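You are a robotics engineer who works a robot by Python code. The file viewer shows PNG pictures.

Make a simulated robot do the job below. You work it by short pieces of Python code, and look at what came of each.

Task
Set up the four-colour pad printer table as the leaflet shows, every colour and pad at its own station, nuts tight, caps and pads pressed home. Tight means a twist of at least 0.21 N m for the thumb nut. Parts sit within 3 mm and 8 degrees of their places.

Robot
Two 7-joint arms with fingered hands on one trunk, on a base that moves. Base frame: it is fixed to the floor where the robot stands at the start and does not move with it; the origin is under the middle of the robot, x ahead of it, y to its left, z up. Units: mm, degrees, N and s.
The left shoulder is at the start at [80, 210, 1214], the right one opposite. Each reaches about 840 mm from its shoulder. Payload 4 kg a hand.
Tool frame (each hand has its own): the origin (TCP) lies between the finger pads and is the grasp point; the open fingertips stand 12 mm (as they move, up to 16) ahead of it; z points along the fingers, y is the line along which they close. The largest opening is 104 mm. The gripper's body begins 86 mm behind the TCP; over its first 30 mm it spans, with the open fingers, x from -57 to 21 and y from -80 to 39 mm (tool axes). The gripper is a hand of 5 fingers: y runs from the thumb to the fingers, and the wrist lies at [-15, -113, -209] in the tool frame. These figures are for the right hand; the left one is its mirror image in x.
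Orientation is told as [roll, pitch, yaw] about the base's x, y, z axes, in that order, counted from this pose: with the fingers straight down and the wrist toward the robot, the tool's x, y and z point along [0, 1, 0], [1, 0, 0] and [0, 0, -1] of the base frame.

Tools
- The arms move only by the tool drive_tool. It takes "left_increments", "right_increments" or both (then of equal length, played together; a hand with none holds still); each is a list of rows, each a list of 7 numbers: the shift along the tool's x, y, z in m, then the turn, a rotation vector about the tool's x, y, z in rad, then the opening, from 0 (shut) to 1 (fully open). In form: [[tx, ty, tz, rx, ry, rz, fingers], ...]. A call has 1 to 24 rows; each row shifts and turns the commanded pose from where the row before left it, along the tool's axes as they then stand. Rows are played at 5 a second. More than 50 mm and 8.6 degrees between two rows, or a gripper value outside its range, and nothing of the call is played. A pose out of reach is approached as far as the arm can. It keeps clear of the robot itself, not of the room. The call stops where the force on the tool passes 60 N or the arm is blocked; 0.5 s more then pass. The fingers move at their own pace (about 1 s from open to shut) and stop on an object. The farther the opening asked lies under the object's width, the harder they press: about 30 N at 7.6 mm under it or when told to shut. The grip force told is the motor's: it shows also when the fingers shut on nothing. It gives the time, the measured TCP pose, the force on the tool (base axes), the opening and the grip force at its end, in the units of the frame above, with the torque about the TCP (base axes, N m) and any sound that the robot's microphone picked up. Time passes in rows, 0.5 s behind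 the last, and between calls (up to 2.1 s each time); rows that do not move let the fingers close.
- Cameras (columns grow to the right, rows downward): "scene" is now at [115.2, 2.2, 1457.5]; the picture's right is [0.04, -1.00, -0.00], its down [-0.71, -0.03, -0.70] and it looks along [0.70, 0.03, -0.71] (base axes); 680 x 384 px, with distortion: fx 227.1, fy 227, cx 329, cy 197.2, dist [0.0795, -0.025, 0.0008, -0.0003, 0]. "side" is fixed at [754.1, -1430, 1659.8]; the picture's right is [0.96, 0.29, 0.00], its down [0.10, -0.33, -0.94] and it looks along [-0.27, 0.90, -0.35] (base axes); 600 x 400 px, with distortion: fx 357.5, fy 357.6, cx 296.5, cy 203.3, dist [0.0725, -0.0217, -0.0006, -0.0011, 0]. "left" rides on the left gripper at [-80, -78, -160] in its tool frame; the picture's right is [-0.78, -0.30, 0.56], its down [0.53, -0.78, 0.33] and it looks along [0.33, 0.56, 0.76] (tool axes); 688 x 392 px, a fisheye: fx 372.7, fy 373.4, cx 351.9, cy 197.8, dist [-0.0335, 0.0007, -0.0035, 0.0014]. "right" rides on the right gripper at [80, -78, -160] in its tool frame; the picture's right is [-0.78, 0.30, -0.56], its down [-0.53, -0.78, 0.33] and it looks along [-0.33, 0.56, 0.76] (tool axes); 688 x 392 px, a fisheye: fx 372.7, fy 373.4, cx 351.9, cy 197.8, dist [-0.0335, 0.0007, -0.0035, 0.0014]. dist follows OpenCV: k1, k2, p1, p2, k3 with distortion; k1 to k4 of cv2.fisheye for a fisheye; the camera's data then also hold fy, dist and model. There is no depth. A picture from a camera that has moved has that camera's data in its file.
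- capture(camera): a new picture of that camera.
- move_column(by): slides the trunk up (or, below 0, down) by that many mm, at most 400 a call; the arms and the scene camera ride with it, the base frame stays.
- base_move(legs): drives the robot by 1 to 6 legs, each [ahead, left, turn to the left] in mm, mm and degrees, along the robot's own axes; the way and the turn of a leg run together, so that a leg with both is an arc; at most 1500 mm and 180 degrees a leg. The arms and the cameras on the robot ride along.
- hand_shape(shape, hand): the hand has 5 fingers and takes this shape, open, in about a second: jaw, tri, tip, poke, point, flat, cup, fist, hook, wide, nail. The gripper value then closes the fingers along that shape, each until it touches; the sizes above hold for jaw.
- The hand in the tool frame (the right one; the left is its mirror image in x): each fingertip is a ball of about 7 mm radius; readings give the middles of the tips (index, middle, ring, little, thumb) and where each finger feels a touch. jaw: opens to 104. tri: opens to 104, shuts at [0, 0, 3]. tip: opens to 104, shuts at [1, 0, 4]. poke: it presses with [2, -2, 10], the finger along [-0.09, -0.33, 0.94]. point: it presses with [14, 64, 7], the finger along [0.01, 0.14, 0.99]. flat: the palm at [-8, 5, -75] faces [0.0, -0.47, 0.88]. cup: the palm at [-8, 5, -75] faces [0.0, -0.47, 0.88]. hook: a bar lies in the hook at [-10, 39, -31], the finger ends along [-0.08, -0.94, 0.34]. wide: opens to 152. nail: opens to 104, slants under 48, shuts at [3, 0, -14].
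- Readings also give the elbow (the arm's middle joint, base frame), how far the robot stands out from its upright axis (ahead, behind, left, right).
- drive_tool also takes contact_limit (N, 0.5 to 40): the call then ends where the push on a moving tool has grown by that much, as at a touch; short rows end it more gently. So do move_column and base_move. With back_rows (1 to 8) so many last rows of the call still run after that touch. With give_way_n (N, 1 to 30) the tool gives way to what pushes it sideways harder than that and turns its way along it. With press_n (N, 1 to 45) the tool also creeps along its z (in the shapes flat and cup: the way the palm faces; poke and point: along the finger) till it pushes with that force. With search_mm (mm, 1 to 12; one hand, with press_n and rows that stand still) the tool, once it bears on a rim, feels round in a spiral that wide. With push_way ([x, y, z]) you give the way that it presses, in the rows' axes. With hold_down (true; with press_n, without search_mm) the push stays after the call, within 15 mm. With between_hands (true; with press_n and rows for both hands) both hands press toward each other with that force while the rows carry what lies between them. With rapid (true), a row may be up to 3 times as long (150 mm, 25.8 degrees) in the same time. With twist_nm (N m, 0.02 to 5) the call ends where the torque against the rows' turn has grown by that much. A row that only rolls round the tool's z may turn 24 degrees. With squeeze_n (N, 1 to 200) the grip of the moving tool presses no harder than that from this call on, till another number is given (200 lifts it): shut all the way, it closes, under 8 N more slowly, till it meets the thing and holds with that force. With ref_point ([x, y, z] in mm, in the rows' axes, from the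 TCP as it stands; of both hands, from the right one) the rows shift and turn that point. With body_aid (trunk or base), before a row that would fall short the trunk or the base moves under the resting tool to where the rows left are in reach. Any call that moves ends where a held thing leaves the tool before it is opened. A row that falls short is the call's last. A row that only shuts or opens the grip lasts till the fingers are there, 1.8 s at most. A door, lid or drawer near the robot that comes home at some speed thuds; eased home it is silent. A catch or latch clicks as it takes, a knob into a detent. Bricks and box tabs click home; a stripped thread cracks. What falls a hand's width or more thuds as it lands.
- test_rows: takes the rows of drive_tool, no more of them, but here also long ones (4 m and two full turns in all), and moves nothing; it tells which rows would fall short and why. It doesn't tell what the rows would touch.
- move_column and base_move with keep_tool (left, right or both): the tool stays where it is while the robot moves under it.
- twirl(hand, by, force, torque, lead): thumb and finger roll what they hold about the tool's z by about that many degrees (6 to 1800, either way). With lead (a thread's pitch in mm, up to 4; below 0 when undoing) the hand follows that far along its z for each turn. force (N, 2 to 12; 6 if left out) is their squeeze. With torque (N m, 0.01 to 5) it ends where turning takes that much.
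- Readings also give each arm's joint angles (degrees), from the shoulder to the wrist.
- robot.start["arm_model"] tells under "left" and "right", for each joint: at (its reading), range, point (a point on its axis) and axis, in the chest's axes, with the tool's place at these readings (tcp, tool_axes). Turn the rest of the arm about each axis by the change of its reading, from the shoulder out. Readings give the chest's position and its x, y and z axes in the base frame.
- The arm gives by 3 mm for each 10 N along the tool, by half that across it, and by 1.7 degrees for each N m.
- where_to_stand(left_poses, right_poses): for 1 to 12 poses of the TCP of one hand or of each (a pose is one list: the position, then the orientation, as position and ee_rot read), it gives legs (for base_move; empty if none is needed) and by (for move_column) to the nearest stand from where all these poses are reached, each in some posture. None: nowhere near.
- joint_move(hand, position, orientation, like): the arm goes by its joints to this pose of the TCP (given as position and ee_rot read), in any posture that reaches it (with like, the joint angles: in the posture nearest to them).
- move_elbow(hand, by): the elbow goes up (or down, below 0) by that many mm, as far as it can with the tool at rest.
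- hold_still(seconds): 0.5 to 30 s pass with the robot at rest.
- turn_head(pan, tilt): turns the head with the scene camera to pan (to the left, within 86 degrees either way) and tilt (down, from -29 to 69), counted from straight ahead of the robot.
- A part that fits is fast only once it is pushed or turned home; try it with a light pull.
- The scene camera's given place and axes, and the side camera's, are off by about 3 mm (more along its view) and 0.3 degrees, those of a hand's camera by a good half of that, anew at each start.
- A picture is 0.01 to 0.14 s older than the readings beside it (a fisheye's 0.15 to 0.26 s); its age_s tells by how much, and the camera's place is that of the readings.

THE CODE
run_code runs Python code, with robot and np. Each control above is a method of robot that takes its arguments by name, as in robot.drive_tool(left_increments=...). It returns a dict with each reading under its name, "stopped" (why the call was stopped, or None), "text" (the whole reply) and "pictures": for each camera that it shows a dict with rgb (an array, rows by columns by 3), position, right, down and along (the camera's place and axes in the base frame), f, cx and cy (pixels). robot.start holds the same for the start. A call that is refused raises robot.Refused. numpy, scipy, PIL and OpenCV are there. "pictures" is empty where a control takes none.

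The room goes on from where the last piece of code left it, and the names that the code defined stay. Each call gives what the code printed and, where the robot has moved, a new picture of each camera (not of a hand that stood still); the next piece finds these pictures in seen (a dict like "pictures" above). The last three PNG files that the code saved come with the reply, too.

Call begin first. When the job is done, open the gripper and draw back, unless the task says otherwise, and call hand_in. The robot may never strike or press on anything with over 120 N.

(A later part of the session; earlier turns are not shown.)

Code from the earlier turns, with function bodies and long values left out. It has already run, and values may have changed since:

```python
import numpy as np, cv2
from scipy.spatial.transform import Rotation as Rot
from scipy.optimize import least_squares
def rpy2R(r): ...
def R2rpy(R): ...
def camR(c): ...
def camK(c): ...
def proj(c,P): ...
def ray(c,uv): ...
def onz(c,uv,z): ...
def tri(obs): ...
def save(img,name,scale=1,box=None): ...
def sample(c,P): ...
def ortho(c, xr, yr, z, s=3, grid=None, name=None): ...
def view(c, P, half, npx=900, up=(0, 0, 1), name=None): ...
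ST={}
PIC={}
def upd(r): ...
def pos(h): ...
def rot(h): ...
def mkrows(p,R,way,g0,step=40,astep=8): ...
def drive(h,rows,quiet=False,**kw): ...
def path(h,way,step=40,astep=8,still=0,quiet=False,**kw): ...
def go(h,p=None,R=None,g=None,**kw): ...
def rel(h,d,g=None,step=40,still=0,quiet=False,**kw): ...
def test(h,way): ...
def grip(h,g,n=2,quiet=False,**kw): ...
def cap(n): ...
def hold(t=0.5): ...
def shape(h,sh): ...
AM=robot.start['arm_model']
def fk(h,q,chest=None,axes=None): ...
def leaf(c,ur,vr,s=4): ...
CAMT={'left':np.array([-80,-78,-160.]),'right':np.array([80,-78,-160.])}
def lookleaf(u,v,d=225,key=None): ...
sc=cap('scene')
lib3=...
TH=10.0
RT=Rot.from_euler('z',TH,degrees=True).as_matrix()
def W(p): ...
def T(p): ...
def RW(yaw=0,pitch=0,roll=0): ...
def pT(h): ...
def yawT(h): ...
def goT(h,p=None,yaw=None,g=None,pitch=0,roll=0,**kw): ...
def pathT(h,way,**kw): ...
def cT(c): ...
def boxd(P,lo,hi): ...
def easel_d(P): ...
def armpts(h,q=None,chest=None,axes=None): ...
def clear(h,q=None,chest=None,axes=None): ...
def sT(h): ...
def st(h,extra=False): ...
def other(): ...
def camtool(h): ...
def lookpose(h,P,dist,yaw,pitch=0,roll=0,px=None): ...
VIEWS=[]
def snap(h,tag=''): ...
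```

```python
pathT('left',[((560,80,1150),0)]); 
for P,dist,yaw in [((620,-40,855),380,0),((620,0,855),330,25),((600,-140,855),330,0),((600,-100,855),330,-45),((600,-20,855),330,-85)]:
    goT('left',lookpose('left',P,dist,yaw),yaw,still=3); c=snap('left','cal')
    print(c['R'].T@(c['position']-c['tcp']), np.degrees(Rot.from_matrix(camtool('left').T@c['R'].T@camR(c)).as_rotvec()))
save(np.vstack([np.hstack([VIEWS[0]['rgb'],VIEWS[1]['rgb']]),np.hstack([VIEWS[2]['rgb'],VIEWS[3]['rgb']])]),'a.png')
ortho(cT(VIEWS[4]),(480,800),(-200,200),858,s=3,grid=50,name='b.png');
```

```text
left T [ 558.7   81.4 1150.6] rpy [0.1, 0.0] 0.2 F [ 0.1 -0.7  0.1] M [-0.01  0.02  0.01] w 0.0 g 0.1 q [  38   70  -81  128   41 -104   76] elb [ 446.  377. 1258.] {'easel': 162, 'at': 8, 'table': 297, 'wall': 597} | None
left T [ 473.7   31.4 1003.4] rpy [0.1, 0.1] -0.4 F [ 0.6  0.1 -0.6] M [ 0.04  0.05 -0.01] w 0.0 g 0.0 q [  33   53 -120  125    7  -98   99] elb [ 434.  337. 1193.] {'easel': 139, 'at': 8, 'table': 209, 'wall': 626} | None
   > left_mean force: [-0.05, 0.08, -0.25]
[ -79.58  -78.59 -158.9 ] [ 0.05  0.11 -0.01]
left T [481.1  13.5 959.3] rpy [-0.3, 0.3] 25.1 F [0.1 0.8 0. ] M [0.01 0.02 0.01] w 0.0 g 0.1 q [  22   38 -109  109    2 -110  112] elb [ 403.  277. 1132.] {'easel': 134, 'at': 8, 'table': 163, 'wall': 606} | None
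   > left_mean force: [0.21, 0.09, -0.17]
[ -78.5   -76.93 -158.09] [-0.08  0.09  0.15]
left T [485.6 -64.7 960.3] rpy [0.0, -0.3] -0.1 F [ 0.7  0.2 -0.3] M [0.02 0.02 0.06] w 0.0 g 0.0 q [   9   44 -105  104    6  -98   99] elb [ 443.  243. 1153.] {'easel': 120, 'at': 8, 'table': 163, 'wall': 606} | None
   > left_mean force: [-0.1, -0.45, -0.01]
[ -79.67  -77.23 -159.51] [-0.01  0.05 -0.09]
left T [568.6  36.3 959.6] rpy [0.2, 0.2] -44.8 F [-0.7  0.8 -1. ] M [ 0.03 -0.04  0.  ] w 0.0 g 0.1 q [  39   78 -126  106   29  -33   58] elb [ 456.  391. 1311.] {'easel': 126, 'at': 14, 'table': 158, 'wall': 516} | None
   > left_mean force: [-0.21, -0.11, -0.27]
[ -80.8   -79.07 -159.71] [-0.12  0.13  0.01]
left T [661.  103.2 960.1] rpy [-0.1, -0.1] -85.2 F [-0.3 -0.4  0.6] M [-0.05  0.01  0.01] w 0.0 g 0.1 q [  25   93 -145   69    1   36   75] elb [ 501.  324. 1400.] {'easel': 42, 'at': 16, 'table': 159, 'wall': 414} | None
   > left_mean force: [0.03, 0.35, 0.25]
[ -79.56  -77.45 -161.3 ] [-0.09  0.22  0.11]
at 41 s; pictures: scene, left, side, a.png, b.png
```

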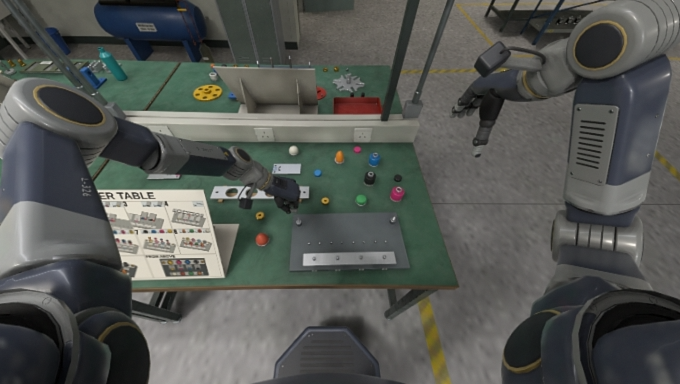

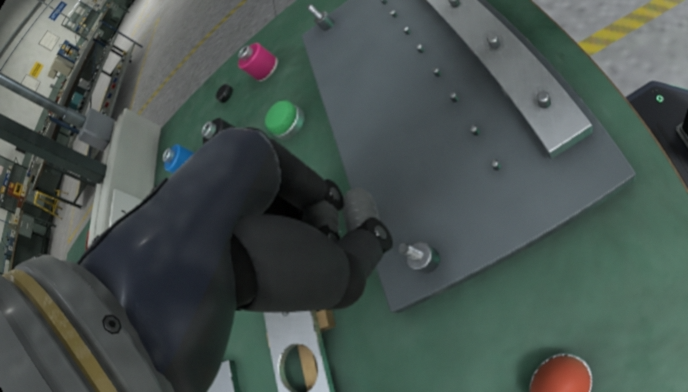

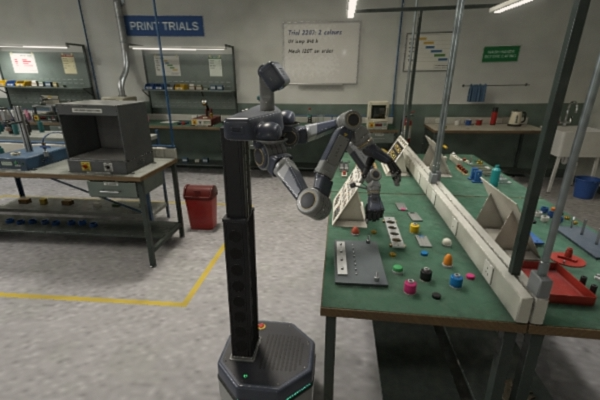

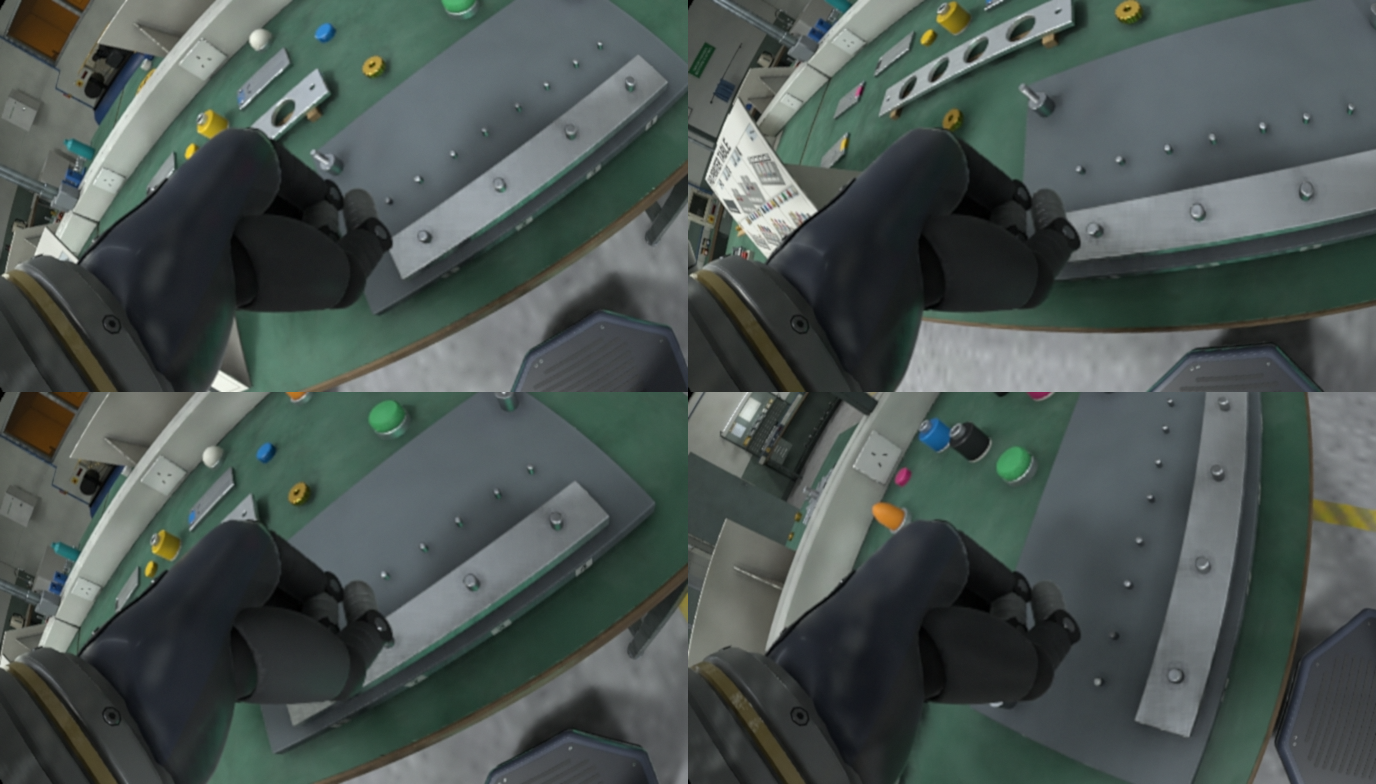

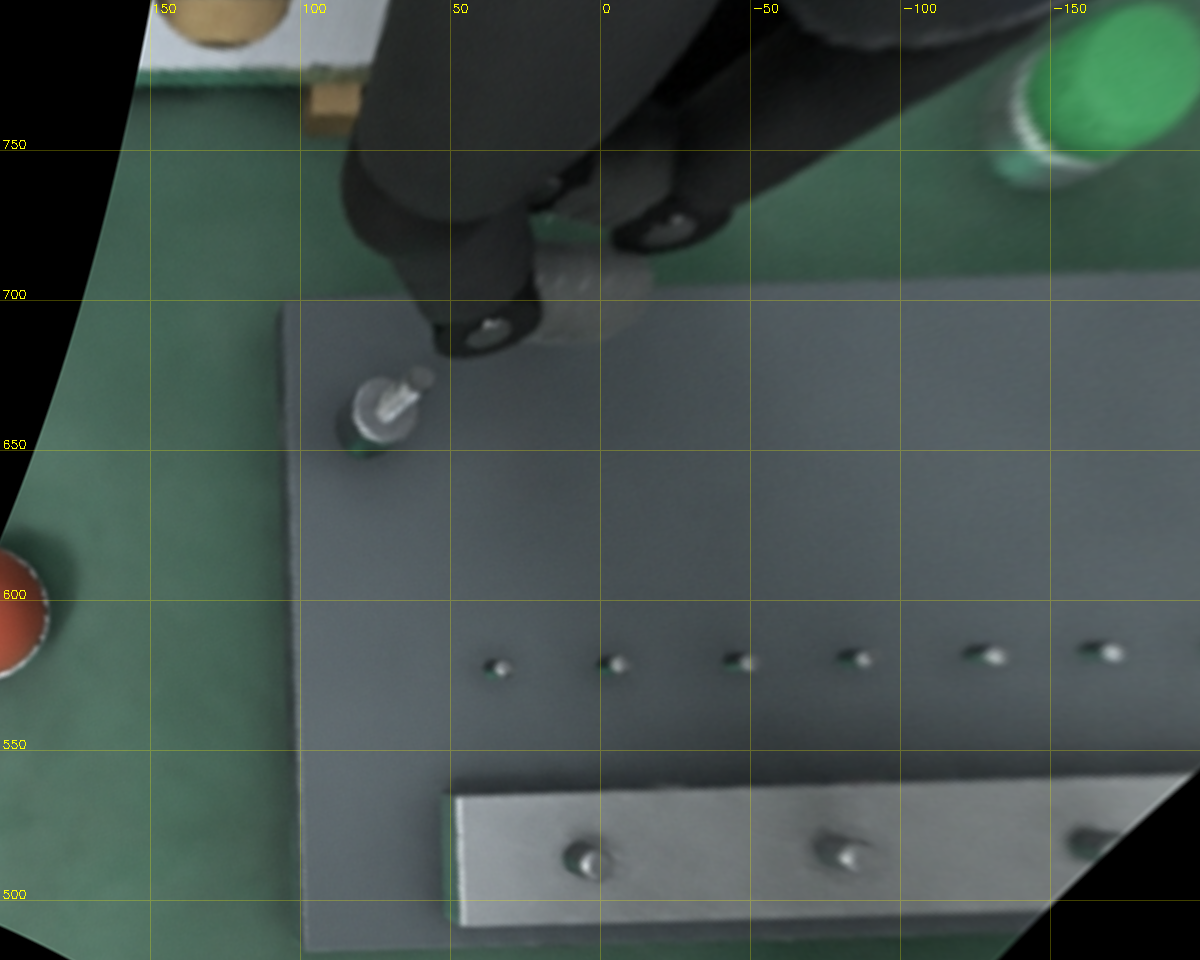

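```python
pathT('left',[((640,60,1050),-60),((560,100,1150),-20),((520,230,1250),(0,-10))])
shape('right','fist')
pathT('right',[((540,-200,1100),0)])
for P,dist,yaw in [((620,-120,855),380,0),((620,-160,855),330,-25),((600,-40,855),330,0),((600,-80,855),330,45),((600,-140,855),330,85),((620,-40,855),350,70)]:
    goT('right',lookpose('right',P,dist,yaw),yaw,still=3); c=snap('right','cal')
    print(c['R'].T@(c['position']-c['tcp']), np.degrees(Rot.from_matrix(camtool('right').T@c['R'].T@camR(c)).as_rotvec()))
save(np.vstack([np.hstack([VIEWS[i]['rgb'],VIEWS[i+1]['rgb']]) for i in (5,7,9)]),'a.png')
```

```text
left T [ 574.1   95.3 1137.3] rpy [-0.4, -0.1] -26.5 F [-0.2 -0.3  0.1] M [-0.05  0.01 -0.03] w 0.0 g 0.0 q [   2   24   -9  125 -164  112  173] elb [ 341.  195. 1079.] {'easel': 183, 'at': 35, 'table': 151, 'wall': 573} | None
   > left hand out of reach, approached as far as the arm can: row 9 (row 9: joint 5, 7 at its end (1 is at the shoulder); short by 21.0 mm and 7.0 degrees)
right T [ 538.1 -199.1 1099.2] rpy [0.1, 0.0] 0.0 F [-0.5 -0.5 -0.7] M [0.02 0.04 0.02] w 0.3 g 0.1 q [ 68  49 -92 134  26 -94  50] elb [ 302. -447. 1167.] {'easel': 433, 'at': 36, 'table': 248, 'wall': 592} | None
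right T [ 475.5 -190.2  998.7] rpy [0.1, 0.1] 0.0 F [-0.2  0.3  0.1] M [-0.01  0.01  0.05] w 0.3 g 0.0 q [  90   51 -137  134   -1  -74   65] elb [ 224. -470. 1184.] {'easel': 428, 'at': 36, 'table': 205, 'wall': 622} | None
   > right_mean force: [-0.17, 0.09, -0.53]
[  80.78  -77.28 -162.12] [-0.08 -0.32 -0.08]
right T [ 483.7 -178.   963.5] rpy [-0.3, -0.3] -24.9 F [ 0.   0.6 -0.2] M [0.01 0.04 0.04] w 0.3 g 0.1 q [  84   33 -138  123  -16  -94   83] elb [ 241. -407. 1117.] {'easel': 368, 'at': 36, 'table': 166, 'wall': 604} | None
   > right_mean force: [0.12, -0.15, -0.16]
[  80.01  -76.45 -160.42] [-0.11 -0.16 -0.12]
right T [ 481.4 -112.8  960.6] rpy [0.2, -0.3] -0.2 F [ 0.1 -0.4 -0.6] M [ 0.03 -0.04  0.04] w 0.3 g 0.0 q [  75   35 -137  123  -12  -83   71] elb [ 271. -412. 1123.] {'easel': 350, 'at': 36, 'table': 166, 'wall': 610} | None
   > right_mean force: [0.04, 0.26, 0.25]
[  79.24  -78.01 -162.64] [-0.2  -0.09 -0.04]
right T [ 569.6 -214.7  960.9] rpy [0.2, 0.0] 45.0 F [0.4 0.2 0.1] M [ 0.01 -0.03  0.01] w 0.3 g 0.1 q [  60   88 -134  105   53  -12   26] elb [ 373. -497. 1367.] {'easel': 485, 'at': 35, 'table': 161, 'wall': 518} | None
   > right_mean force: [0.03, 0.06, -0.16]
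[  80.52  -77.59 -161.42] [-0.03 -0.18  0.07]
right T [ 661.7 -262.2  960.1] rpy [0.0, 0.0] 85.2 F [ 0.2 -0.   0. ] M [ 0.    0.01 -0.03] w 0.3 g 0.1 q [ 54  64 -93  63 106 -68 -84] elb [ 382. -459. 1230.] {'easel': 537, 'at': 35, 'table': 162, 'wall': 415} | None
   > right_mean force: [0.37, -0.01, -0.37]
[  82.4   -77.85 -161.4 ] [-0.08 -0.12  0.02]
right T [ 642.5 -184.2  981.8] rpy [0.3, 0.2] 70.0 F [ 0.2  0.3 -0.8] M [-0.02  0.    0.  ] w 0.3 g 0.0 q [ 55  65 -98  83  94 -53 -50] elb [ 372. -465. 1236.] {'easel': 457, 'at': 35, 'table': 182, 'wall': 442} | None
   > right_mean force: [0.29, 0.28, 0.21]
[  79.18  -76.32 -161.42] [ 0.01 -0.05  0.08]
at 62 s; pictures: scene, right, left, side, a.png
```

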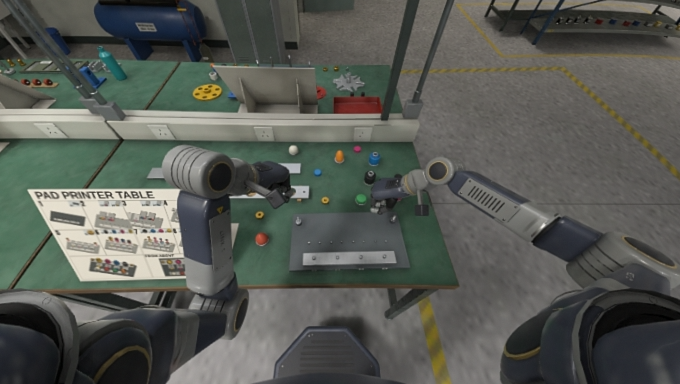

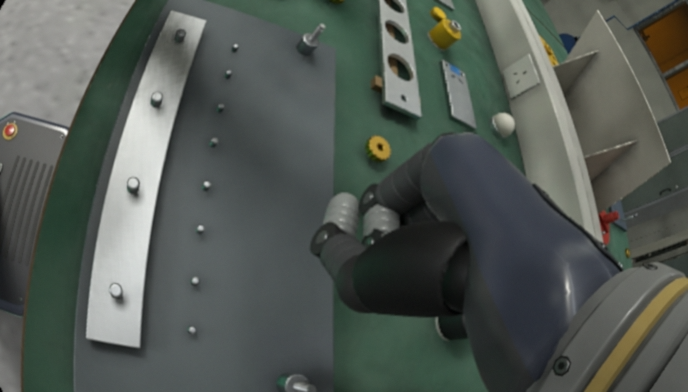

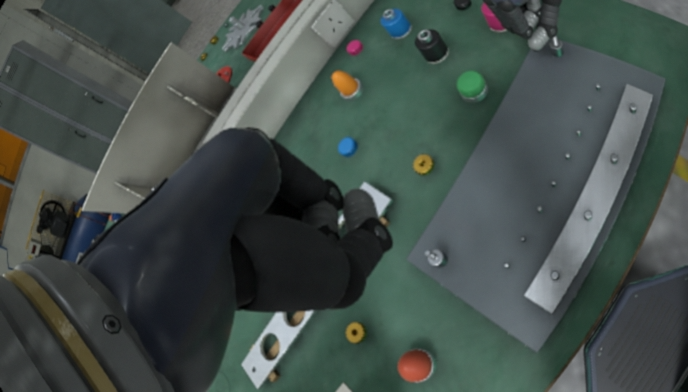

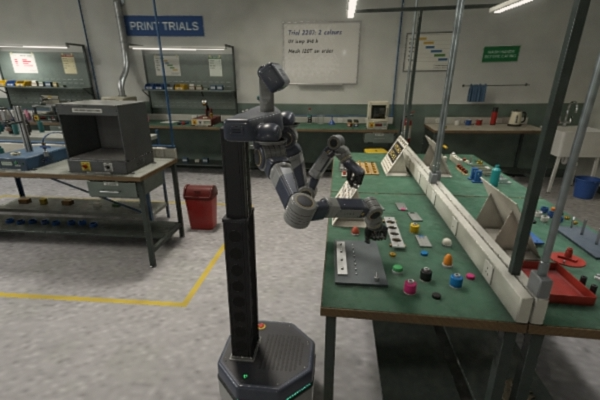

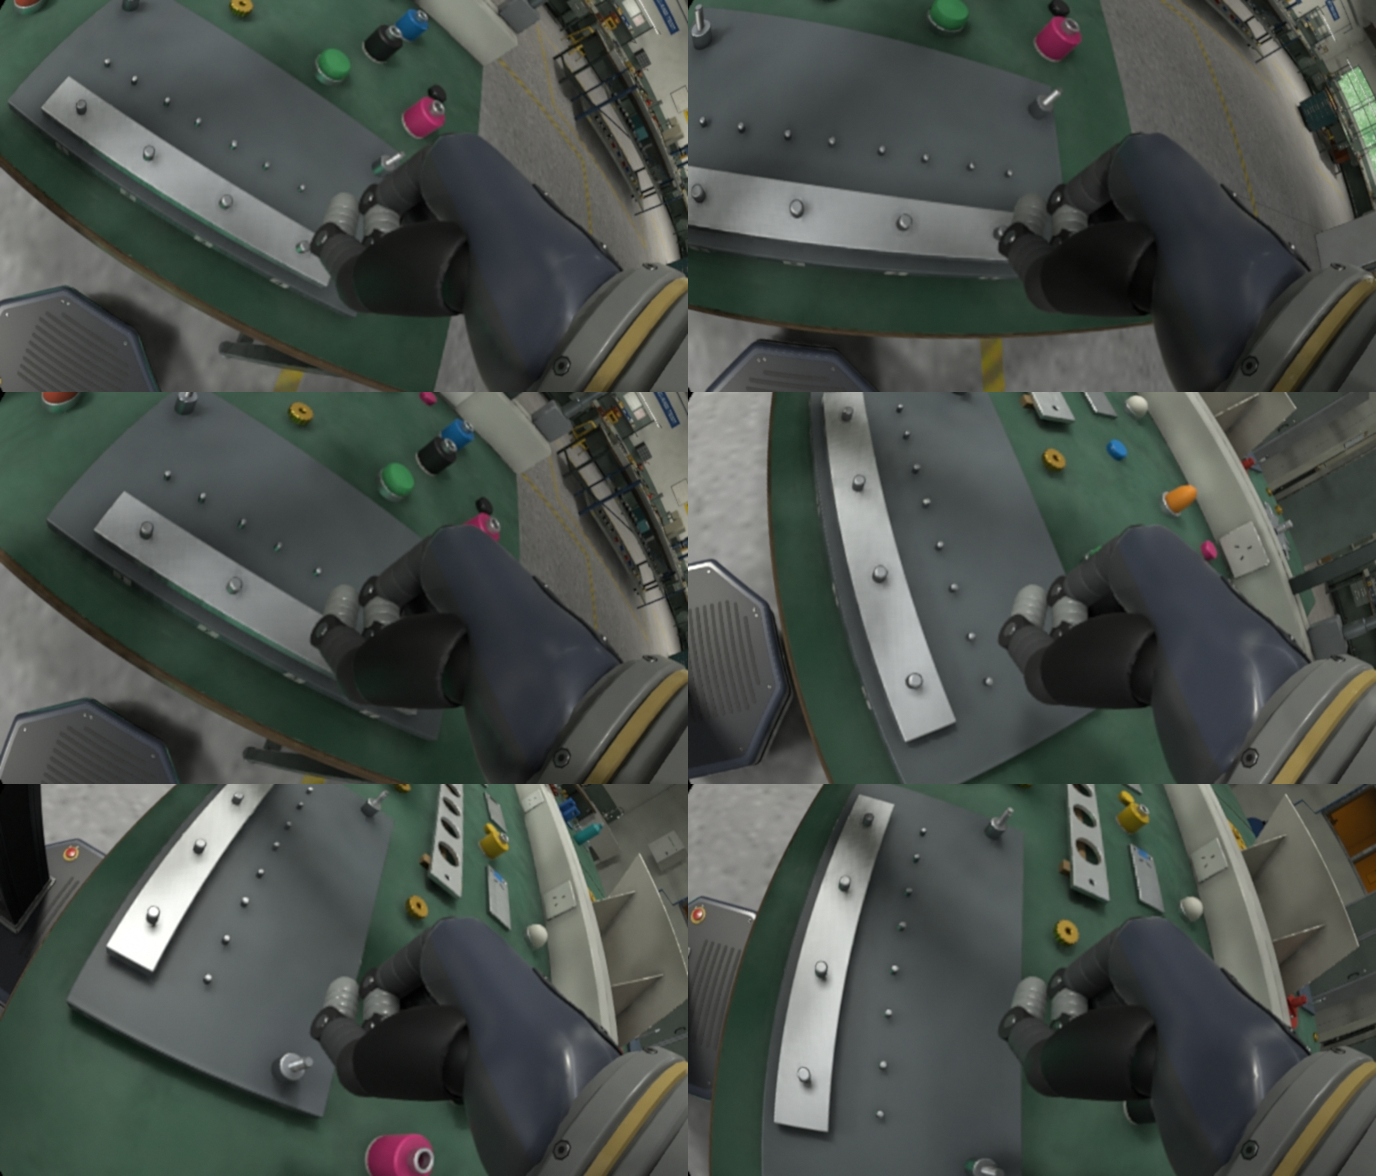

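```python
obs={'rBR':{0:(640,56),2:(576,90),8:(267,330),9:(153,186),10:(140,347)},
'rFR':{0:(668,82),2:(608,124),5:(328,285),8:(219,349),9:(108,162),10:(87,338)},
'rFL':{0:(402,278),3:(501,345),4:(591,127),5:(42,107),7:(95,137),10:(172,11)},
'rBL':{3:(448,328),4:(551,154),5:(68,77),7:(124,99),10:(205,19)},
'bFL':{0:(374,315),2:(275,360),4:(634,175),5:(9,101),7:(48,128)},
'bBL':{4:(394,310),10:(335,50)},
'bBR':{4:(303,35),6:(373,86),9:(321,331)},
'bFR':{2:(654,111),7:(436,347),9:(67,215)}}
for k,o in obs.items():
    print(k,*tri([(cT(VIEWS[i]),uv) for i,uv in o.items()]))
# pins
for k,o in {'p1':{0:(389,201),1:(393,169),3:(411,290),4:(496,165),5:(107,62),7:(167,82),10:(236,47)},'p8':{0:(600,45),2:(531,78),3:(482,10),6:(322,173),8:(301,289),9:(208,194),10:(193,330)}}.items():
    print(k,*tri([(cT(VIEWS[i]),uv) for i,uv in o.items()]))
```

```text
rBR [ 548.2  -239.22  879.75] [[-1.1, -0.5], [0.5, 1.4], [1.3, 0.1], [0.9, -0.3], [-2.1, 0.9]]
rFR [ 510.53 -240.49  879.38] [[-0.8, -0.1], [0.8, 1.6], [0.5, -0.5], [0.6, 0.8], [0.8, -0.7], [-0.8, 0.6]]
rFL [500.26  57.76 879.81] [[1.6, 1.8], [-3.3, 0.4], [-1.0, -0.2], [0.7, -0.9], [-0.3, -0.8], [-1.8, -0.1]]
rBL [537.26  59.37 880.34] [[-1.3, 2.1], [-0.8, -1.3], [0.7, -1.2], [-0.7, 0.4], [-1.3, 1.0]]
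bFL [488.56 101.   866.39] [[1.5, -0.1], [-0.6, 2.2], [-1.2, 0.5], [0.7, -0.6], [-0.1, -1.2]]
bBL [694.78 107.11 867.47] [[-2.7, 0.6], [-1.7, -0.2]]
bBR [ 703.6  -282.05  873.34] [[-1.6, -2.7], [-5.1, 1.3], [1.0, 2.6]]
bFR [ 500.48 -285.25  867.92] [[1.5, 1.6], [0.6, -1.3], [0.5, -0.1]]
p1 [577.5   42.78 873.9 ] [[0.3, 0.8], [-1.3, 1.8], [-1.8, 0.5], [-1.0, 0.4], [1.7, -1.1], [1.0, -0.0], [-2.1, 0.3]]
p8 [ 586.14 -220.71  873.8 ] [[0.6, -0.4], [0.7, -0.2], [-0.5, 1.3], [-0.2, -0.9], [0.0, 1.0], [1.7, -1.2], [-2.0, 0.5]]
at 62 s; pictures: none, as the robot has not moved
```

```python
lib4 = r'''
from scipy.ndimage import map_coordinates, gaussian_filter
HE={'left':np.zeros(6),'right':np.zeros(6)}   # correction in the camera's own axes: shift mm, turn deg
def corr(c,he=None,extra=None):
    # picture -> corrected camera in the table frame
    d=cT(c); h=c.get('hand')
    if h not in HE: return d
    e=(HE[h] if he is None else he).copy()
    if extra is not None: e=e+extra
    R=camR(d); d['position']=d['position']+R@e[:3]; R=R@Rot.from_rotvec(np.radians(e[3:])).as_matrix()
    d['right'],d['down'],d['along']=R.T
    return d
def handmask(h,uv):
    poly=np.array([(0,255),(70,250),(150,180),(225,120),(280,122),(345,175),(380,185),(400,235),(365,320),(245,322),(215,392),(0,392)],np.float32)
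    if h=='right': poly[:,0]=700-poly[:,0]
    return np.array([cv2.pointPolygonTest(poly,(float(u),float(v)),True)<-4 for u,v in uv])
def chan(c,kind):
    f=c['rgb'].astype(float)
    if kind=='lum': return f.mean(2)
    if kind=='green': return f[...,1]-(f[...,0]+f[...,2])/2
    if kind=='gr': return f[...,1]-f[...,0]
    if kind=='yel': return (f[...,0]+f[...,1])/2-f[...,2]
    if kind=='red': return f[...,0]-f[...,1]
    if kind=='blue': return f[...,2]-f[...,0]
def findedge(c,P,Pout,img,pol,rng=4,thr=2.0,mask=True):
    # P: points on the edge, Pout: the same a little outward; pol=+1: value higher inside
    uv=proj(c,P); uo=proj(c,Pout)
    t=np.gradient(uv,axis=0); t/=np.linalg.norm(t,axis=1)[:,None]+1e-9
    n=np.stack([-t[:,1],t[:,0]],1); n*=np.sign(((uo-uv)*n).sum(1))[:,None]
    H,Wd=img.shape
    ok=(uv[:,0]>6)&(uv[:,0]<Wd-7)&(uv[:,1]>6)&(uv[:,1]<H-7)&(((P-c['position'])@c['along'])>0)
    if mask is True and c.get('hand') in HE: ok&=handmask(c['hand'],uv)
    elif callable(mask): ok&=mask(uv)
    s=np.arange(-rng-1,rng+1.01,.25); prof=0
    for k in(-1.5,-.75,0,.75,1.5):
        q=uv[:,None]+n[:,None]*s[None,:,None]+k*t[:,None]
        prof=prof+map_coordinates(img,[q[...,1],q[...,0]],order=3,mode='nearest')/5
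    g=-(prof[:,8:]-prof[:,:-8])/2; sg=s[4:-4]
    g=g*pol if pol else np.abs(g)
    i=g.argmax(1); ok&=(i>0)&(i<len(sg)-1); i=np.clip(i,1,len(sg)-2); a=np.arange(len(i))
    y0,y1,y2=g[a,i-1],g[a,i],g[a,i+1]; off=sg[i]+.25*.5*(y0-y2)/np.minimum(y0-2*y1+y2,-1e-9)
    ok&=y1>thr
    return uv+n*off[:,None],n,ok
def R2(a):
    a=np.radians(a); return np.array([[np.cos(a),-np.sin(a),0],[np.sin(a),np.cos(a),0],[0,0,1]])
def rect_edges(cx,cy,yaw,lx,ly,z,n=(8,24),m=.06,out=0):
    R=R2(yaw); E=[]
    for sx in(-1,1):
        t=np.linspace(-.5+m,.5-m,n[1])*ly; E.append(np.stack([np.full_like(t,sx*(lx/2+out)),t,0*t],1)@R.T+[cx,cy,z])
    for sy in(-1,1):
        t=np.linspace(-.5+2*m,.5-2*m,n[0])*lx; E.append(np.stack([t,np.full_like(t,sy*(ly/2+out)),0*t],1)@R.T+[cx,cy,z])
    return E
def circ(cx,cy,z,r,n=36,a0=0,a1=360):
    a=np.radians(np.linspace(a0,a1,n,endpoint=(a1-a0<360))); return np.stack([cx+r*np.cos(a),cy+r*np.sin(a),np.full(n,float(z))],1)
def draw(vc,curves,col=(255,0,0),closed=False):
    im=np.ascontiguousarray(vc['rgb'])
    for C in curves:
        uv=proj(vc,np.asarray(C,float))
        cv2.polylines(im,[np.round(uv*16).astype(np.int32)],closed,col,1,cv2.LINE_AA,4)
    vc['rgb']=im; return im
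'''
open('lib4.py','w').write(lib4); exec(lib4)
def model(m,out=0):
    # rail cx,cy,yaw,lx,ly,z ; base cx,cy,lx,ly,z
    return rect_edges(*m[:6],out=out)+rect_edges(m[6],m[7],m[2],m[8],m[9],m[10],n=(16,24),out=out)
m=np.array([524,-90.7,1.95,37.5,299,880, 596,-89.5,206,388,867.])
EX=np.zeros((11,6))
for it,rng in enumerate((4,3,2)):
    O=[]
    for i in range(11):
        c=corr(VIEWS[i],extra=EX[i]); E=model(m); Eo=model(m,2); L=chan(c,'lum'); G=chan(c,'gr')
        for j in range(8):
            far=((Eo[j][0]-E[j][0])@(E[j][0]-c['position']))>15
            if j>=4 and not far: continue
            uv,n,ok=findedge(c,E[j],Eo[j],L if j<4 else G,1 if j<4 else -1,rng,6 if j<4 else 2.0)
            if ok.sum()>2: O.append((i,j,uv,n,ok))
    def res(x,sp=None):
        mm=x[:11]; he={'left':x[11:17],'right':x[17:23]}; ex=x[23:].reshape(11,6); E=model(mm); r=[]
        cs=[corr(VIEWS[i],he[VIEWS[i]['hand']],ex[i]) for i in range(11)]
        for i,j,uv,n,ok in O: r.append(((proj(cs[i],E[j])-uv)*n).sum(1)[ok]/.4)
        r.append(x[11:23]/np.tile([2,2,2,.2,.2,.2],2)); r.append((ex/[.3,.3,.3,.04,.04,.04]).ravel())
        return np.concatenate(r)
    S=least_squares(res,np.r_[m,HE['left'],HE['right'],EX.ravel()],loss='soft_l1')
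    m=S.x[:11]; HE['left']=S.x[11:17]; HE['right']=S.x[17:23]; EX=S.x[23:].reshape(11,6)
    print(m,HE,np.median(np.abs(S.fun))*.4,len(S.fun))
print(EX)
print(np.sqrt(np.diag(np.linalg.inv(S.jac.T@S.jac)))[:23])
```

```text
[523.82 -89.85   1.82  39.72 299.48 879.11 597.86 -87.6  209.77 390.11 866.55] {'left': array([-0.45,  0.72,  0.83, -0.33,  0.18,  0.05]), 'right': array([ 1.39, -1.3 ,  0.44, -0.21, -0.31, -0.03])} 0.12106522710633941 844
[523.87 -89.78   1.82  39.71 299.51 879.07 597.89 -87.55 209.84 390.32 866.34] {'left': array([-0.2 ,  0.56,  0.85, -0.36,  0.14,  0.09]), 'right': array([ 1.43, -1.69,  0.43, -0.26, -0.32, -0.06])} 0.13054169080679337 933
[523.85 -89.78   1.81  39.72 299.56 879.02 597.88 -87.54 209.84 390.33 866.31] {'left': array([-0.16,  0.58,  0.83, -0.36,  0.14,  0.09]), 'right': array([ 1.42, -1.66,  0.41, -0.27, -0.32, -0.06])} 0.13122154486663412 933
[[ 0.09 -0.27 -0.52  0.01  0.03 -0.06]
 [-0.64 -0.43 -0.06 -0.   -0.06 -0.11]
 [ 0.42  0.23 -0.17  0.01  0.02  0.06]
 [-0.58  0.28  1.04 -0.03 -0.01  0.05]
 [ 0.28  0.07  0.26  0.    0.01  0.01]
 [ 0.34  0.01  0.08  0.01  0.12  0.03]
 [-0.03  0.09 -0.02 -0.03 -0.01  0.05]
 [-0.26 -0.08  0.29  0.   -0.03 -0.05]
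 [ 0.01  0.35 -0.73  0.01 -0.   -0.03]
 [ 1.26 -0.2   0.2   0.08  0.02 -0.01]
 [-0.62 -0.11 -0.17 -0.07 -0.04  0.01]]
[0.37 0.3  0.13 0.14 0.94 1.83 0.27 0.31 0.75 1.26 1.89 1.05 0.85 1.29 0.1  0.07 0.11 1.03 0.82 1.28 0.1  0.07 0.1 ]
at 62 s; pictures: none, as the robot has not moved
```

```python
BO=np.array([597.88,-87.54,0]); BY=1.81; ZB=866.5
def B2T(p): return np.asarray(p,float)@R2(BY).T+BO
def T2B(p): return (np.asarray(p,float)-BO)@R2(BY)
def cB(c):
    d=dict(c); d['position']=T2B(c['position'])
    for k in('right','down','along'): d[k]=c[k]@R2(BY)
    return d
CV=[cB(corr(VIEWS[i],extra=EX[i])) for i in range(11)]
print(T2B([523.85,-89.78,879]))
def tile(ims,n):
    h=max(i.shape[0] for i in ims); w=max(i.shape[1] for i in ims)
    ims=[np.pad(i,((0,h-i.shape[0]+2),(0,w-i.shape[1]+2),(0,0))) for i in ims]
    while len(ims)%n: ims.append(np.zeros_like(ims[0]))
    return np.vstack([np.hstack(ims[i:i+n]) for i in range(0,len(ims),n)])
def cyl(x,y,z0,z1,r): return [circ(x,y,z0,r,37,0,359.9),circ(x,y,z1,r,37,0,359.9)]
def vw(c,P,half,npx,curves=(),col=(255,0,0)):
    vc=view(c,P,half,npx,up=(0,0,1) if abs((np.array(P)-c['position'])[2])/np.linalg.norm(np.array(P)-c['position'])<.995 else (1,0,0)); return draw(vc,curves,col)
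ims=[]
for i in (1,4,5,7,10): ims.append(vw(CV[i],(-16,131.5,870),14,260,cyl(-16,131.5,ZB,ZB+8,2.5)))
for i in (1,4,5,7,9): ims.append(vw(CV[i],(-74,112.5,884),14,260,cyl(-74,112.5,879,891,4.5)))
for i in (0,1,4,9,10): ims.append(vw(CV[i],(70,172,888),30,260,cyl(70,172,ZB,ZB+15,9)+cyl(70,172,ZB+15,ZB+42,3.5)))
for i in (5,6,9,4,10): ims.append(vw(CV[i],(70,-172,888),30,260,cyl(70,-172,ZB,ZB+15,9)+cyl(70,-172,ZB+15,ZB+42,3.5)))
save(tile(ims,5),'a.png')
```

```text
[-74.06   0.1  879.  ]
at 62 s; pictures: a.png
```

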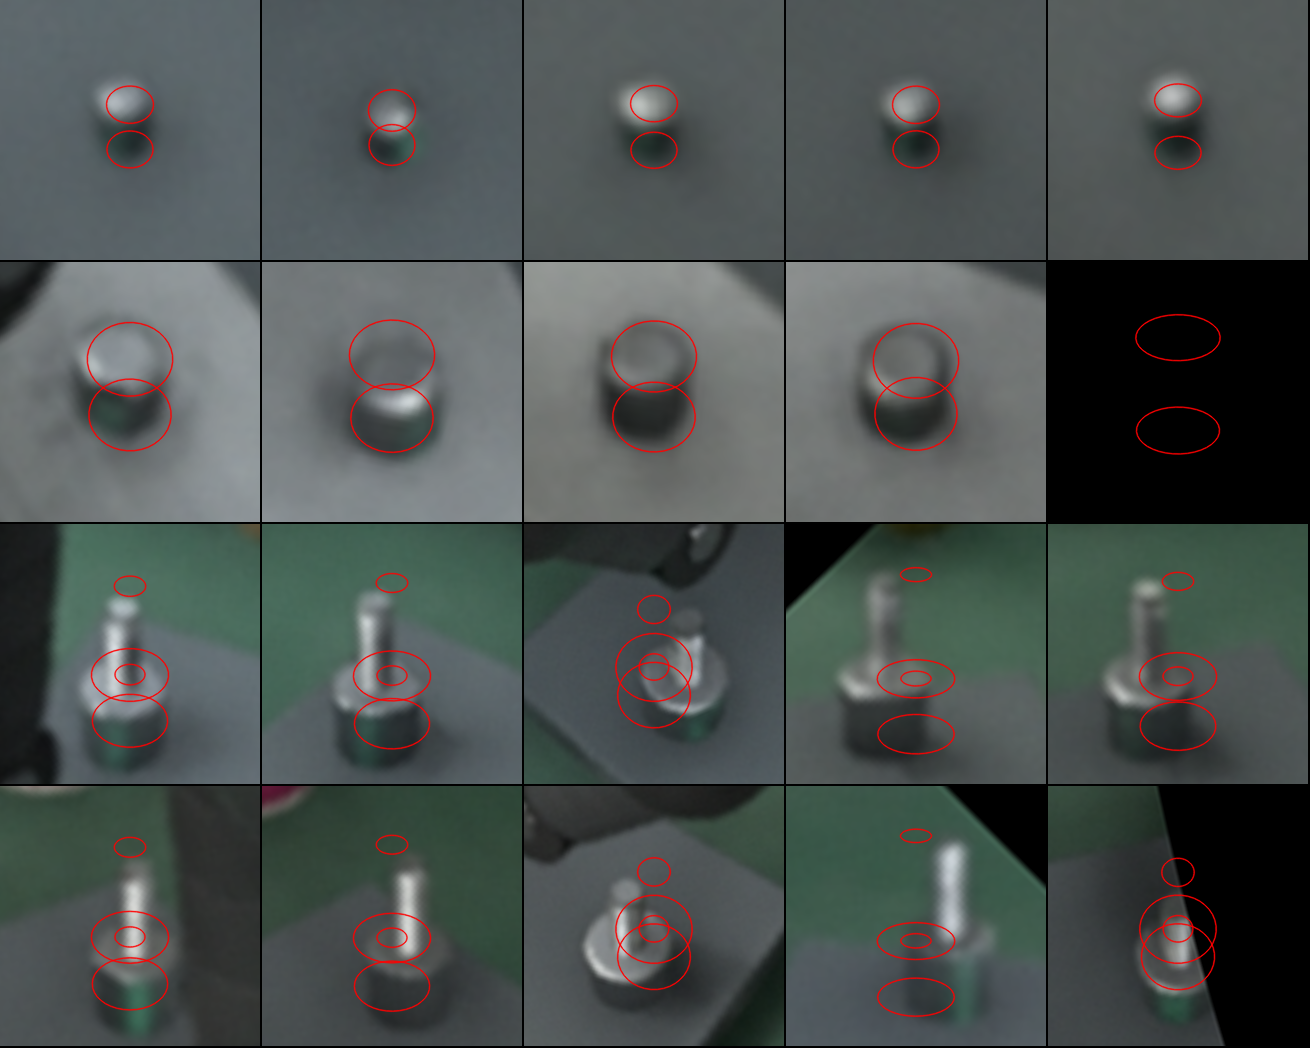

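```python
def vobs(c,P,half,npx,uv): return (view(c,P,half,npx),uv)
print(tri([vobs(CV[i],(70,172,888),30,260,uv) for i,uv in zip((0,1,4,9,10),((123,83),(113,76),(163,98),(97,57),(100,65)))]))
print(tri([vobs(CV[i],(70,-172,888),30,260,uv) for i,uv in zip((5,6,9,4),((135,82),(146,79),(102,104),(166,62)))]))
ims=[]
for i in (1,4,5,7,10): ims.append(vw(CV[i],(-16,131.5,870),14,260,cyl(-16,132,ZB,ZB+9,2.5)))
for i in (0,3,6,8,9): ims.append(vw(CV[i],(-16,-131.5,870),14,260,cyl(-16,-132,ZB,ZB+9,2.5)))
for i in (0,1,4,9,10): ims.append(vw(CV[i],(62,172,888),30,260,cyl(62,172,ZB,ZB+15,10)+cyl(62,172,ZB+15,ZB+41,3.5)))
for i in (5,6,9,4,10): ims.append(vw(CV[i],(62,-172,888),30,260,cyl(62,-172,ZB,ZB+15,10)+cyl(62,-172,ZB+15,ZB+41,3.5)))
save(tile(ims,5),'a.png')
```

```text
(array([ 62.07, 170.06, 909.24]), [[-0.6, -0.3], [1.8, 0.4], [0.0, 1.3], [0.2, -2.3], [-0.1, 1.7]])
(array([  62.26, -169.57,  908.17]), [[2.6, 2.7], [-1.6, 0.6], [-2.5, 2.4], [-4.7, -3.9]])
at 62 s; pictures: a.png
```

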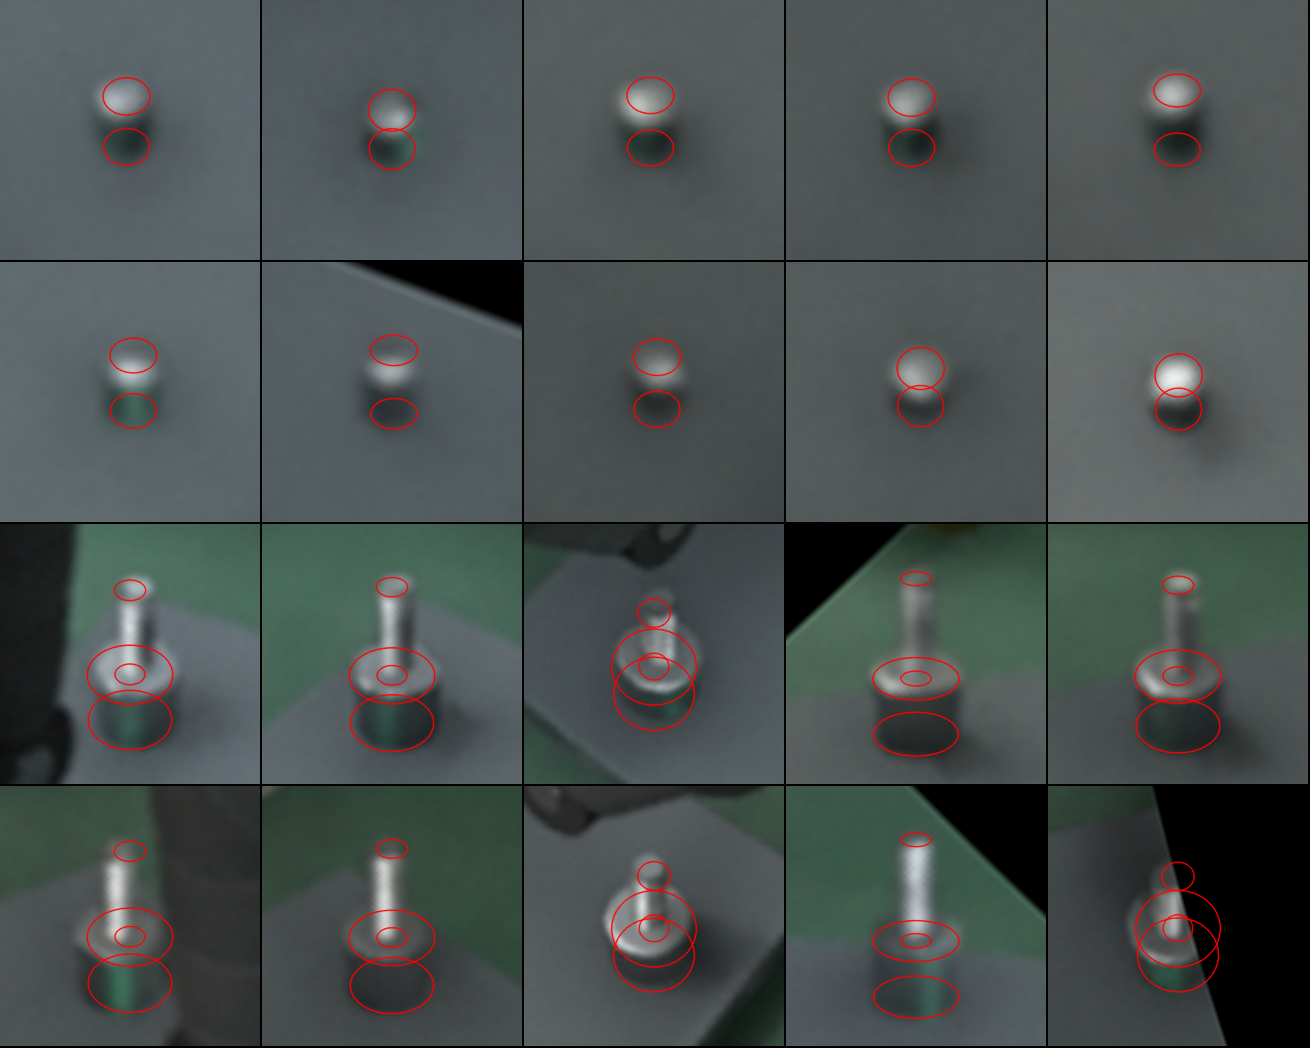

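```python
lib5 = r'''
QR=np.array(AM['left']['range'])
def chest_at(bT,heading,z):
    return np.r_[W([bT[0]+3,bT[1],0])[:2],z], Rot.from_euler('z',TH+heading,degrees=True).as_matrix().T
def ik(h,p,R,q0,chest=None,axes=None,wq=1e-3,fix3=None):
    def f(q):
        t,Rt,_,_=fk(h,q,chest,axes)
        r=np.r_[t-p,Rot.from_matrix(Rt@R.T).as_rotvec()*300,wq*(q-q0)]
        if fix3 is not None: r=np.r_[r,3*(q[2]-fix3)]
        return r
    S=least_squares(f,np.clip(q0,QR[:,0]+.1,QR[:,1]-.1),bounds=(QR[:,0],QR[:,1]),max_nfev=60)
    return S.x,np.linalg.norm(S.fun[:6])
def margin(q): return float(np.minimum(q-QR[:,0],QR[:,1]-q).min())
def family(h,pTc,R,chest=None,axes=None,q3s=range(-140,61,20),flip=False):
    out=[]
    for q3 in q3s:
        for s0 in ([40,70,q3,90,40,-60,20],[30,70,q3,70,100,-60,-90],[30,70,q3,70,-60,-60,110])+(([30,70,q3,70,-60,60,100],[30,70,q3,70,60,60,-60]) if flip else ()):
            q,e=ik(h,W(pTc),R,np.array(s0,float),chest,axes,fix3=q3)
            if e<.5 and abs(q[2]-q3)<1 and not any(np.abs(q-o).max()<3 for o in out): out.append(q)
    return out
def showfam(h,pTc,R,chest=None,axes=None,**kw):
    for q in family(h,pTc,R,chest,axes,**kw):
        print('  ',np.round(q).astype(int),'elb',np.round(T(fk(h,q,chest,axes)[2][3])),'m',round(margin(q)),clear(h,q,chest,axes))
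def jm(h,pTc,R,like=None):
    if np.isscalar(R): R=RW(R)
    kw={} if like is None else dict(like=[float(v) for v in like])
    r=upd(robot.joint_move(hand=h,position=[float(v) for v in W(pTc)],orientation=[float(v) for v in R2rpy(R)],**kw)); sT(h); return r
def baseT():
    b=ST['robot x, y, heading']; return np.r_[T([b[0],b[1],0])[:2],b[2]-TH]
def basego(x,y,hd=0,**kw):
    b=baseT(); d=np.array([x-b[0],y-b[1],0])@R2(b[2]); legs=[[float(d[0]),float(d[1]),0.]]
    if abs(hd-b[2])>1.5: legs.append([0.,0.,float(hd-b[2])])
    r=upd(robot.base_move(legs=legs,**kw)); print('base',baseT(),r['stopped']); return r
def col(z,**kw):
    r=upd(robot.move_column(by=float(z-ST['chest position'][2]),**kw)); print('chest',ST['chest position'],r['stopped']); return r
'''
open('lib5.py','w').write(lib5); exec(lib5)
pathT('right',[((620,-220,1100),45),((580,-260,1200),(10,-10))])
col(1460)
sT('left')
showfam('left',(590,130,1260),RW(-10,-10))
```

```text
right T [ 579.8 -263.8 1197. ] rpy [0.0, -10.4] 9.9 F [0.7 0.5 0.4] M [ 0.02 -0.01 -0.01] w 0.3 g 0.0 q [ 85  86 -82 131  63 -61  42] elb [ 237. -529. 1338.] {'easel': 534, 'at': 36, 'table': 381, 'wall': 611} | None
chest [158.6, 6.6, 1462.4] None
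left T [ 574.    94.7 1235. ] rpy [-0.3, 0.1] -26.8 F [-1.1  0.3 -0.7] M [-0.01 -0.02 -0.01] w 0.0 g 0.0 q [   1   24   -9  124 -164  112  172] elb [ 341.  193. 1179.] {'easel': 235, 'at': 8, 'table': 241, 'wall': 624} | None
   [  59  101 -100  131   44  -59   81] elb [ 370.  451. 1522.] m 16 {'easel': 234, 'at': 35, 'table': 444, 'wall': 632}
   [ 59  59 -80 131  34 -86  47] elb [ 350.  419. 1307.] m 16 {'easel': 234, 'at': 35, 'table': 357, 'wall': 632}
   [ 47  35 -60 131  22 -98  25] elb [ 335.  323. 1213.] m 16 {'easel': 234, 'at': 35, 'table': 272, 'wall': 632}
   [  31   26  -40  131   14 -102   12] elb [ 327.  260. 1185.] m 13 {'easel': 231, 'at': 8, 'table': 250, 'wall': 632}
   [  13   21  -20  131    8 -103    4] elb [ 322.  217. 1177.] m 12 {'easel': 234, 'at': 35, 'table': 244, 'wall': 632}
   [  -5   20    0  131    4 -104   -2] elb [ 319.  182. 1174.] m 11 {'easel': 234, 'at': 35, 'table': 243, 'wall': 632}
   [ -23   21   20  131   -1 -104   -9] elb [ 316.  147. 1177.] m 11 {'easel': 234, 'at': 35, 'table': 247, 'wall': 632}
   [ -41   26   40  131   -7 -104  -17] elb [ 313.  104. 1185.] m 11 {'easel': 234, 'at': 35, 'table': 256, 'wall': 632}
   [ -57   35   60  131  -15 -101  -30] elb [ 309.   41. 1212.] m 14 {'easel': 234, 'at': 35, 'table': 282, 'wall': 632}
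at 66 s; pictures: scene, right, left, side
```

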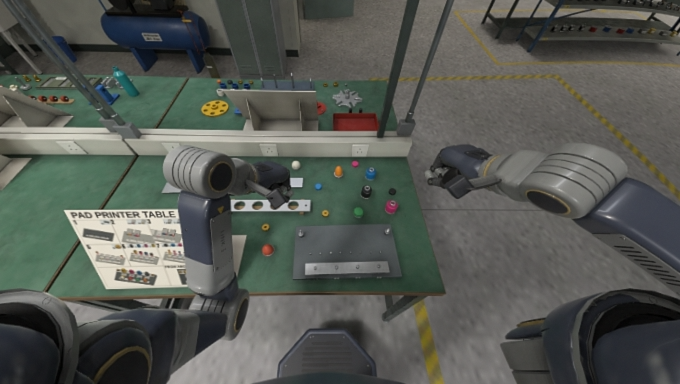

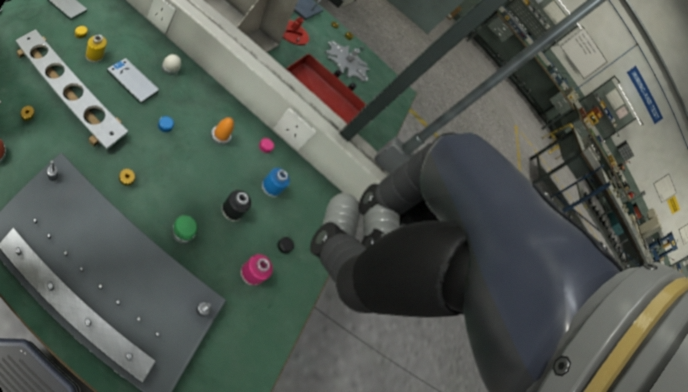

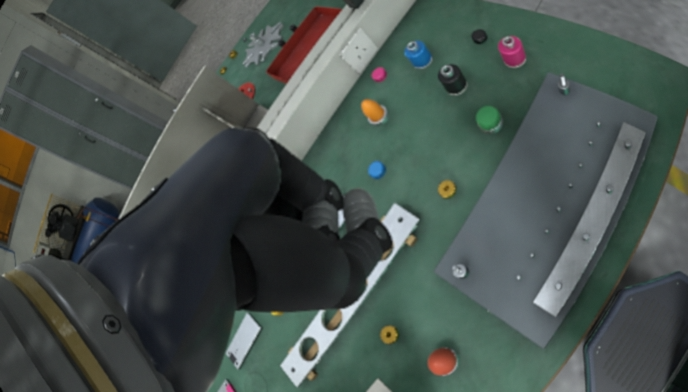

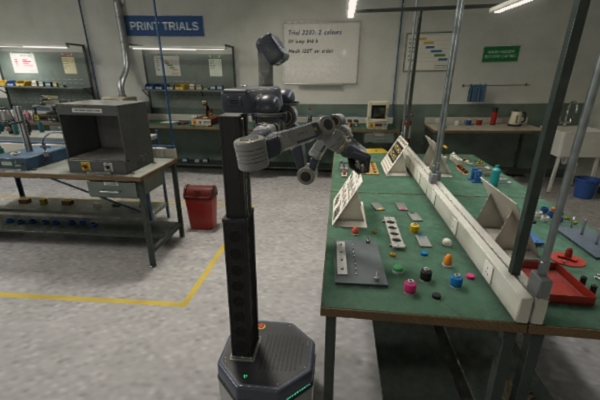

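```python
try:
    jm('left',(610,160,1300),RW(0,-10),like=[55,70,-75,125,40,-85,50])
except robot.Refused as e: print(e)
```

```text
left T [ 611.3  159.5 1300.8] rpy [0.0, -10.2] 0.0 F [-0.3 -0.   0.8] M [-0.02  0.   -0.01] w 0.0 g 0.1 q [ 55  68 -71 128  40 -95  55] elb [ 377.  427. 1340.] {'easel': 251, 'at': 35, 'table': 386, 'wall': 644} | None
at 72 s; pictures: scene, left, side
```

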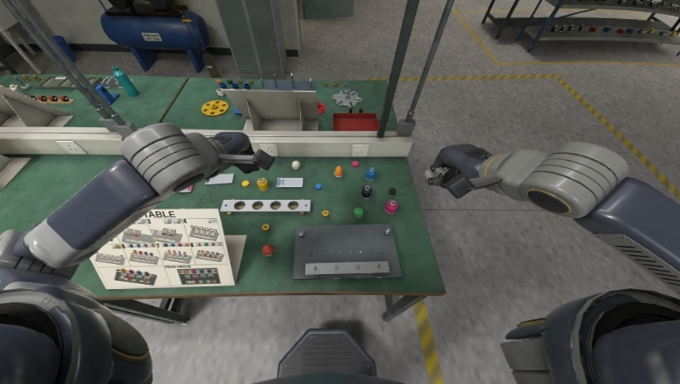

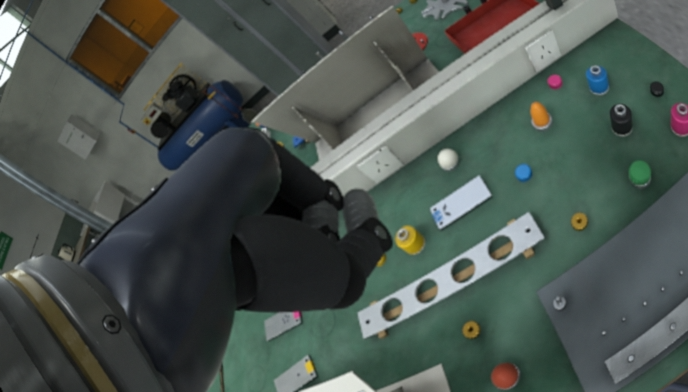

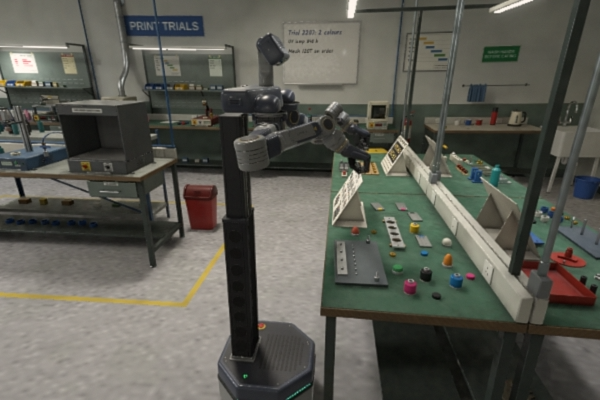

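```python
basego(330,430); sT('left'); sT('right')
c=snap('left','surv'); ortho(corr(c),(560,1100),(200,850),858,s=2,grid=50,name='a.png');
c=snap('right','surv'); ortho(corr(c),(560,1100),(0,850),858,s=1.6,grid=50,name='b.png');
```

```text
base [331.81 424.84   0.2 ] None
left T [ 789.4  606.7 1298.4] rpy [0.0, -10.2] 0.0 F [ 0.3 -1.   1. ] M [-0.02  0.04 -0.03] w 0.0 g 0.1 q [ 55  68 -71 128  40 -95  55] elb [ 556.  871. 1341.] {'easel': 200, 'at': 10, 'table': 378, 'wall': 518} | None
right T [ 757.8  183.4 1294.7] rpy [-0.1, -10.1] 10.2 F [-0.2  0.7 -0.3] M [-0.01  0.03 -0.02] w 0.3 g 0.1 q [ 85  86 -82 131  62 -60  42] elb [ 417.  -84. 1441.] {'easel': 251, 'at': 35, 'table': 478, 'wall': 534} | None
at 76 s; pictures: scene, right, left, side, a.png, b.png
```

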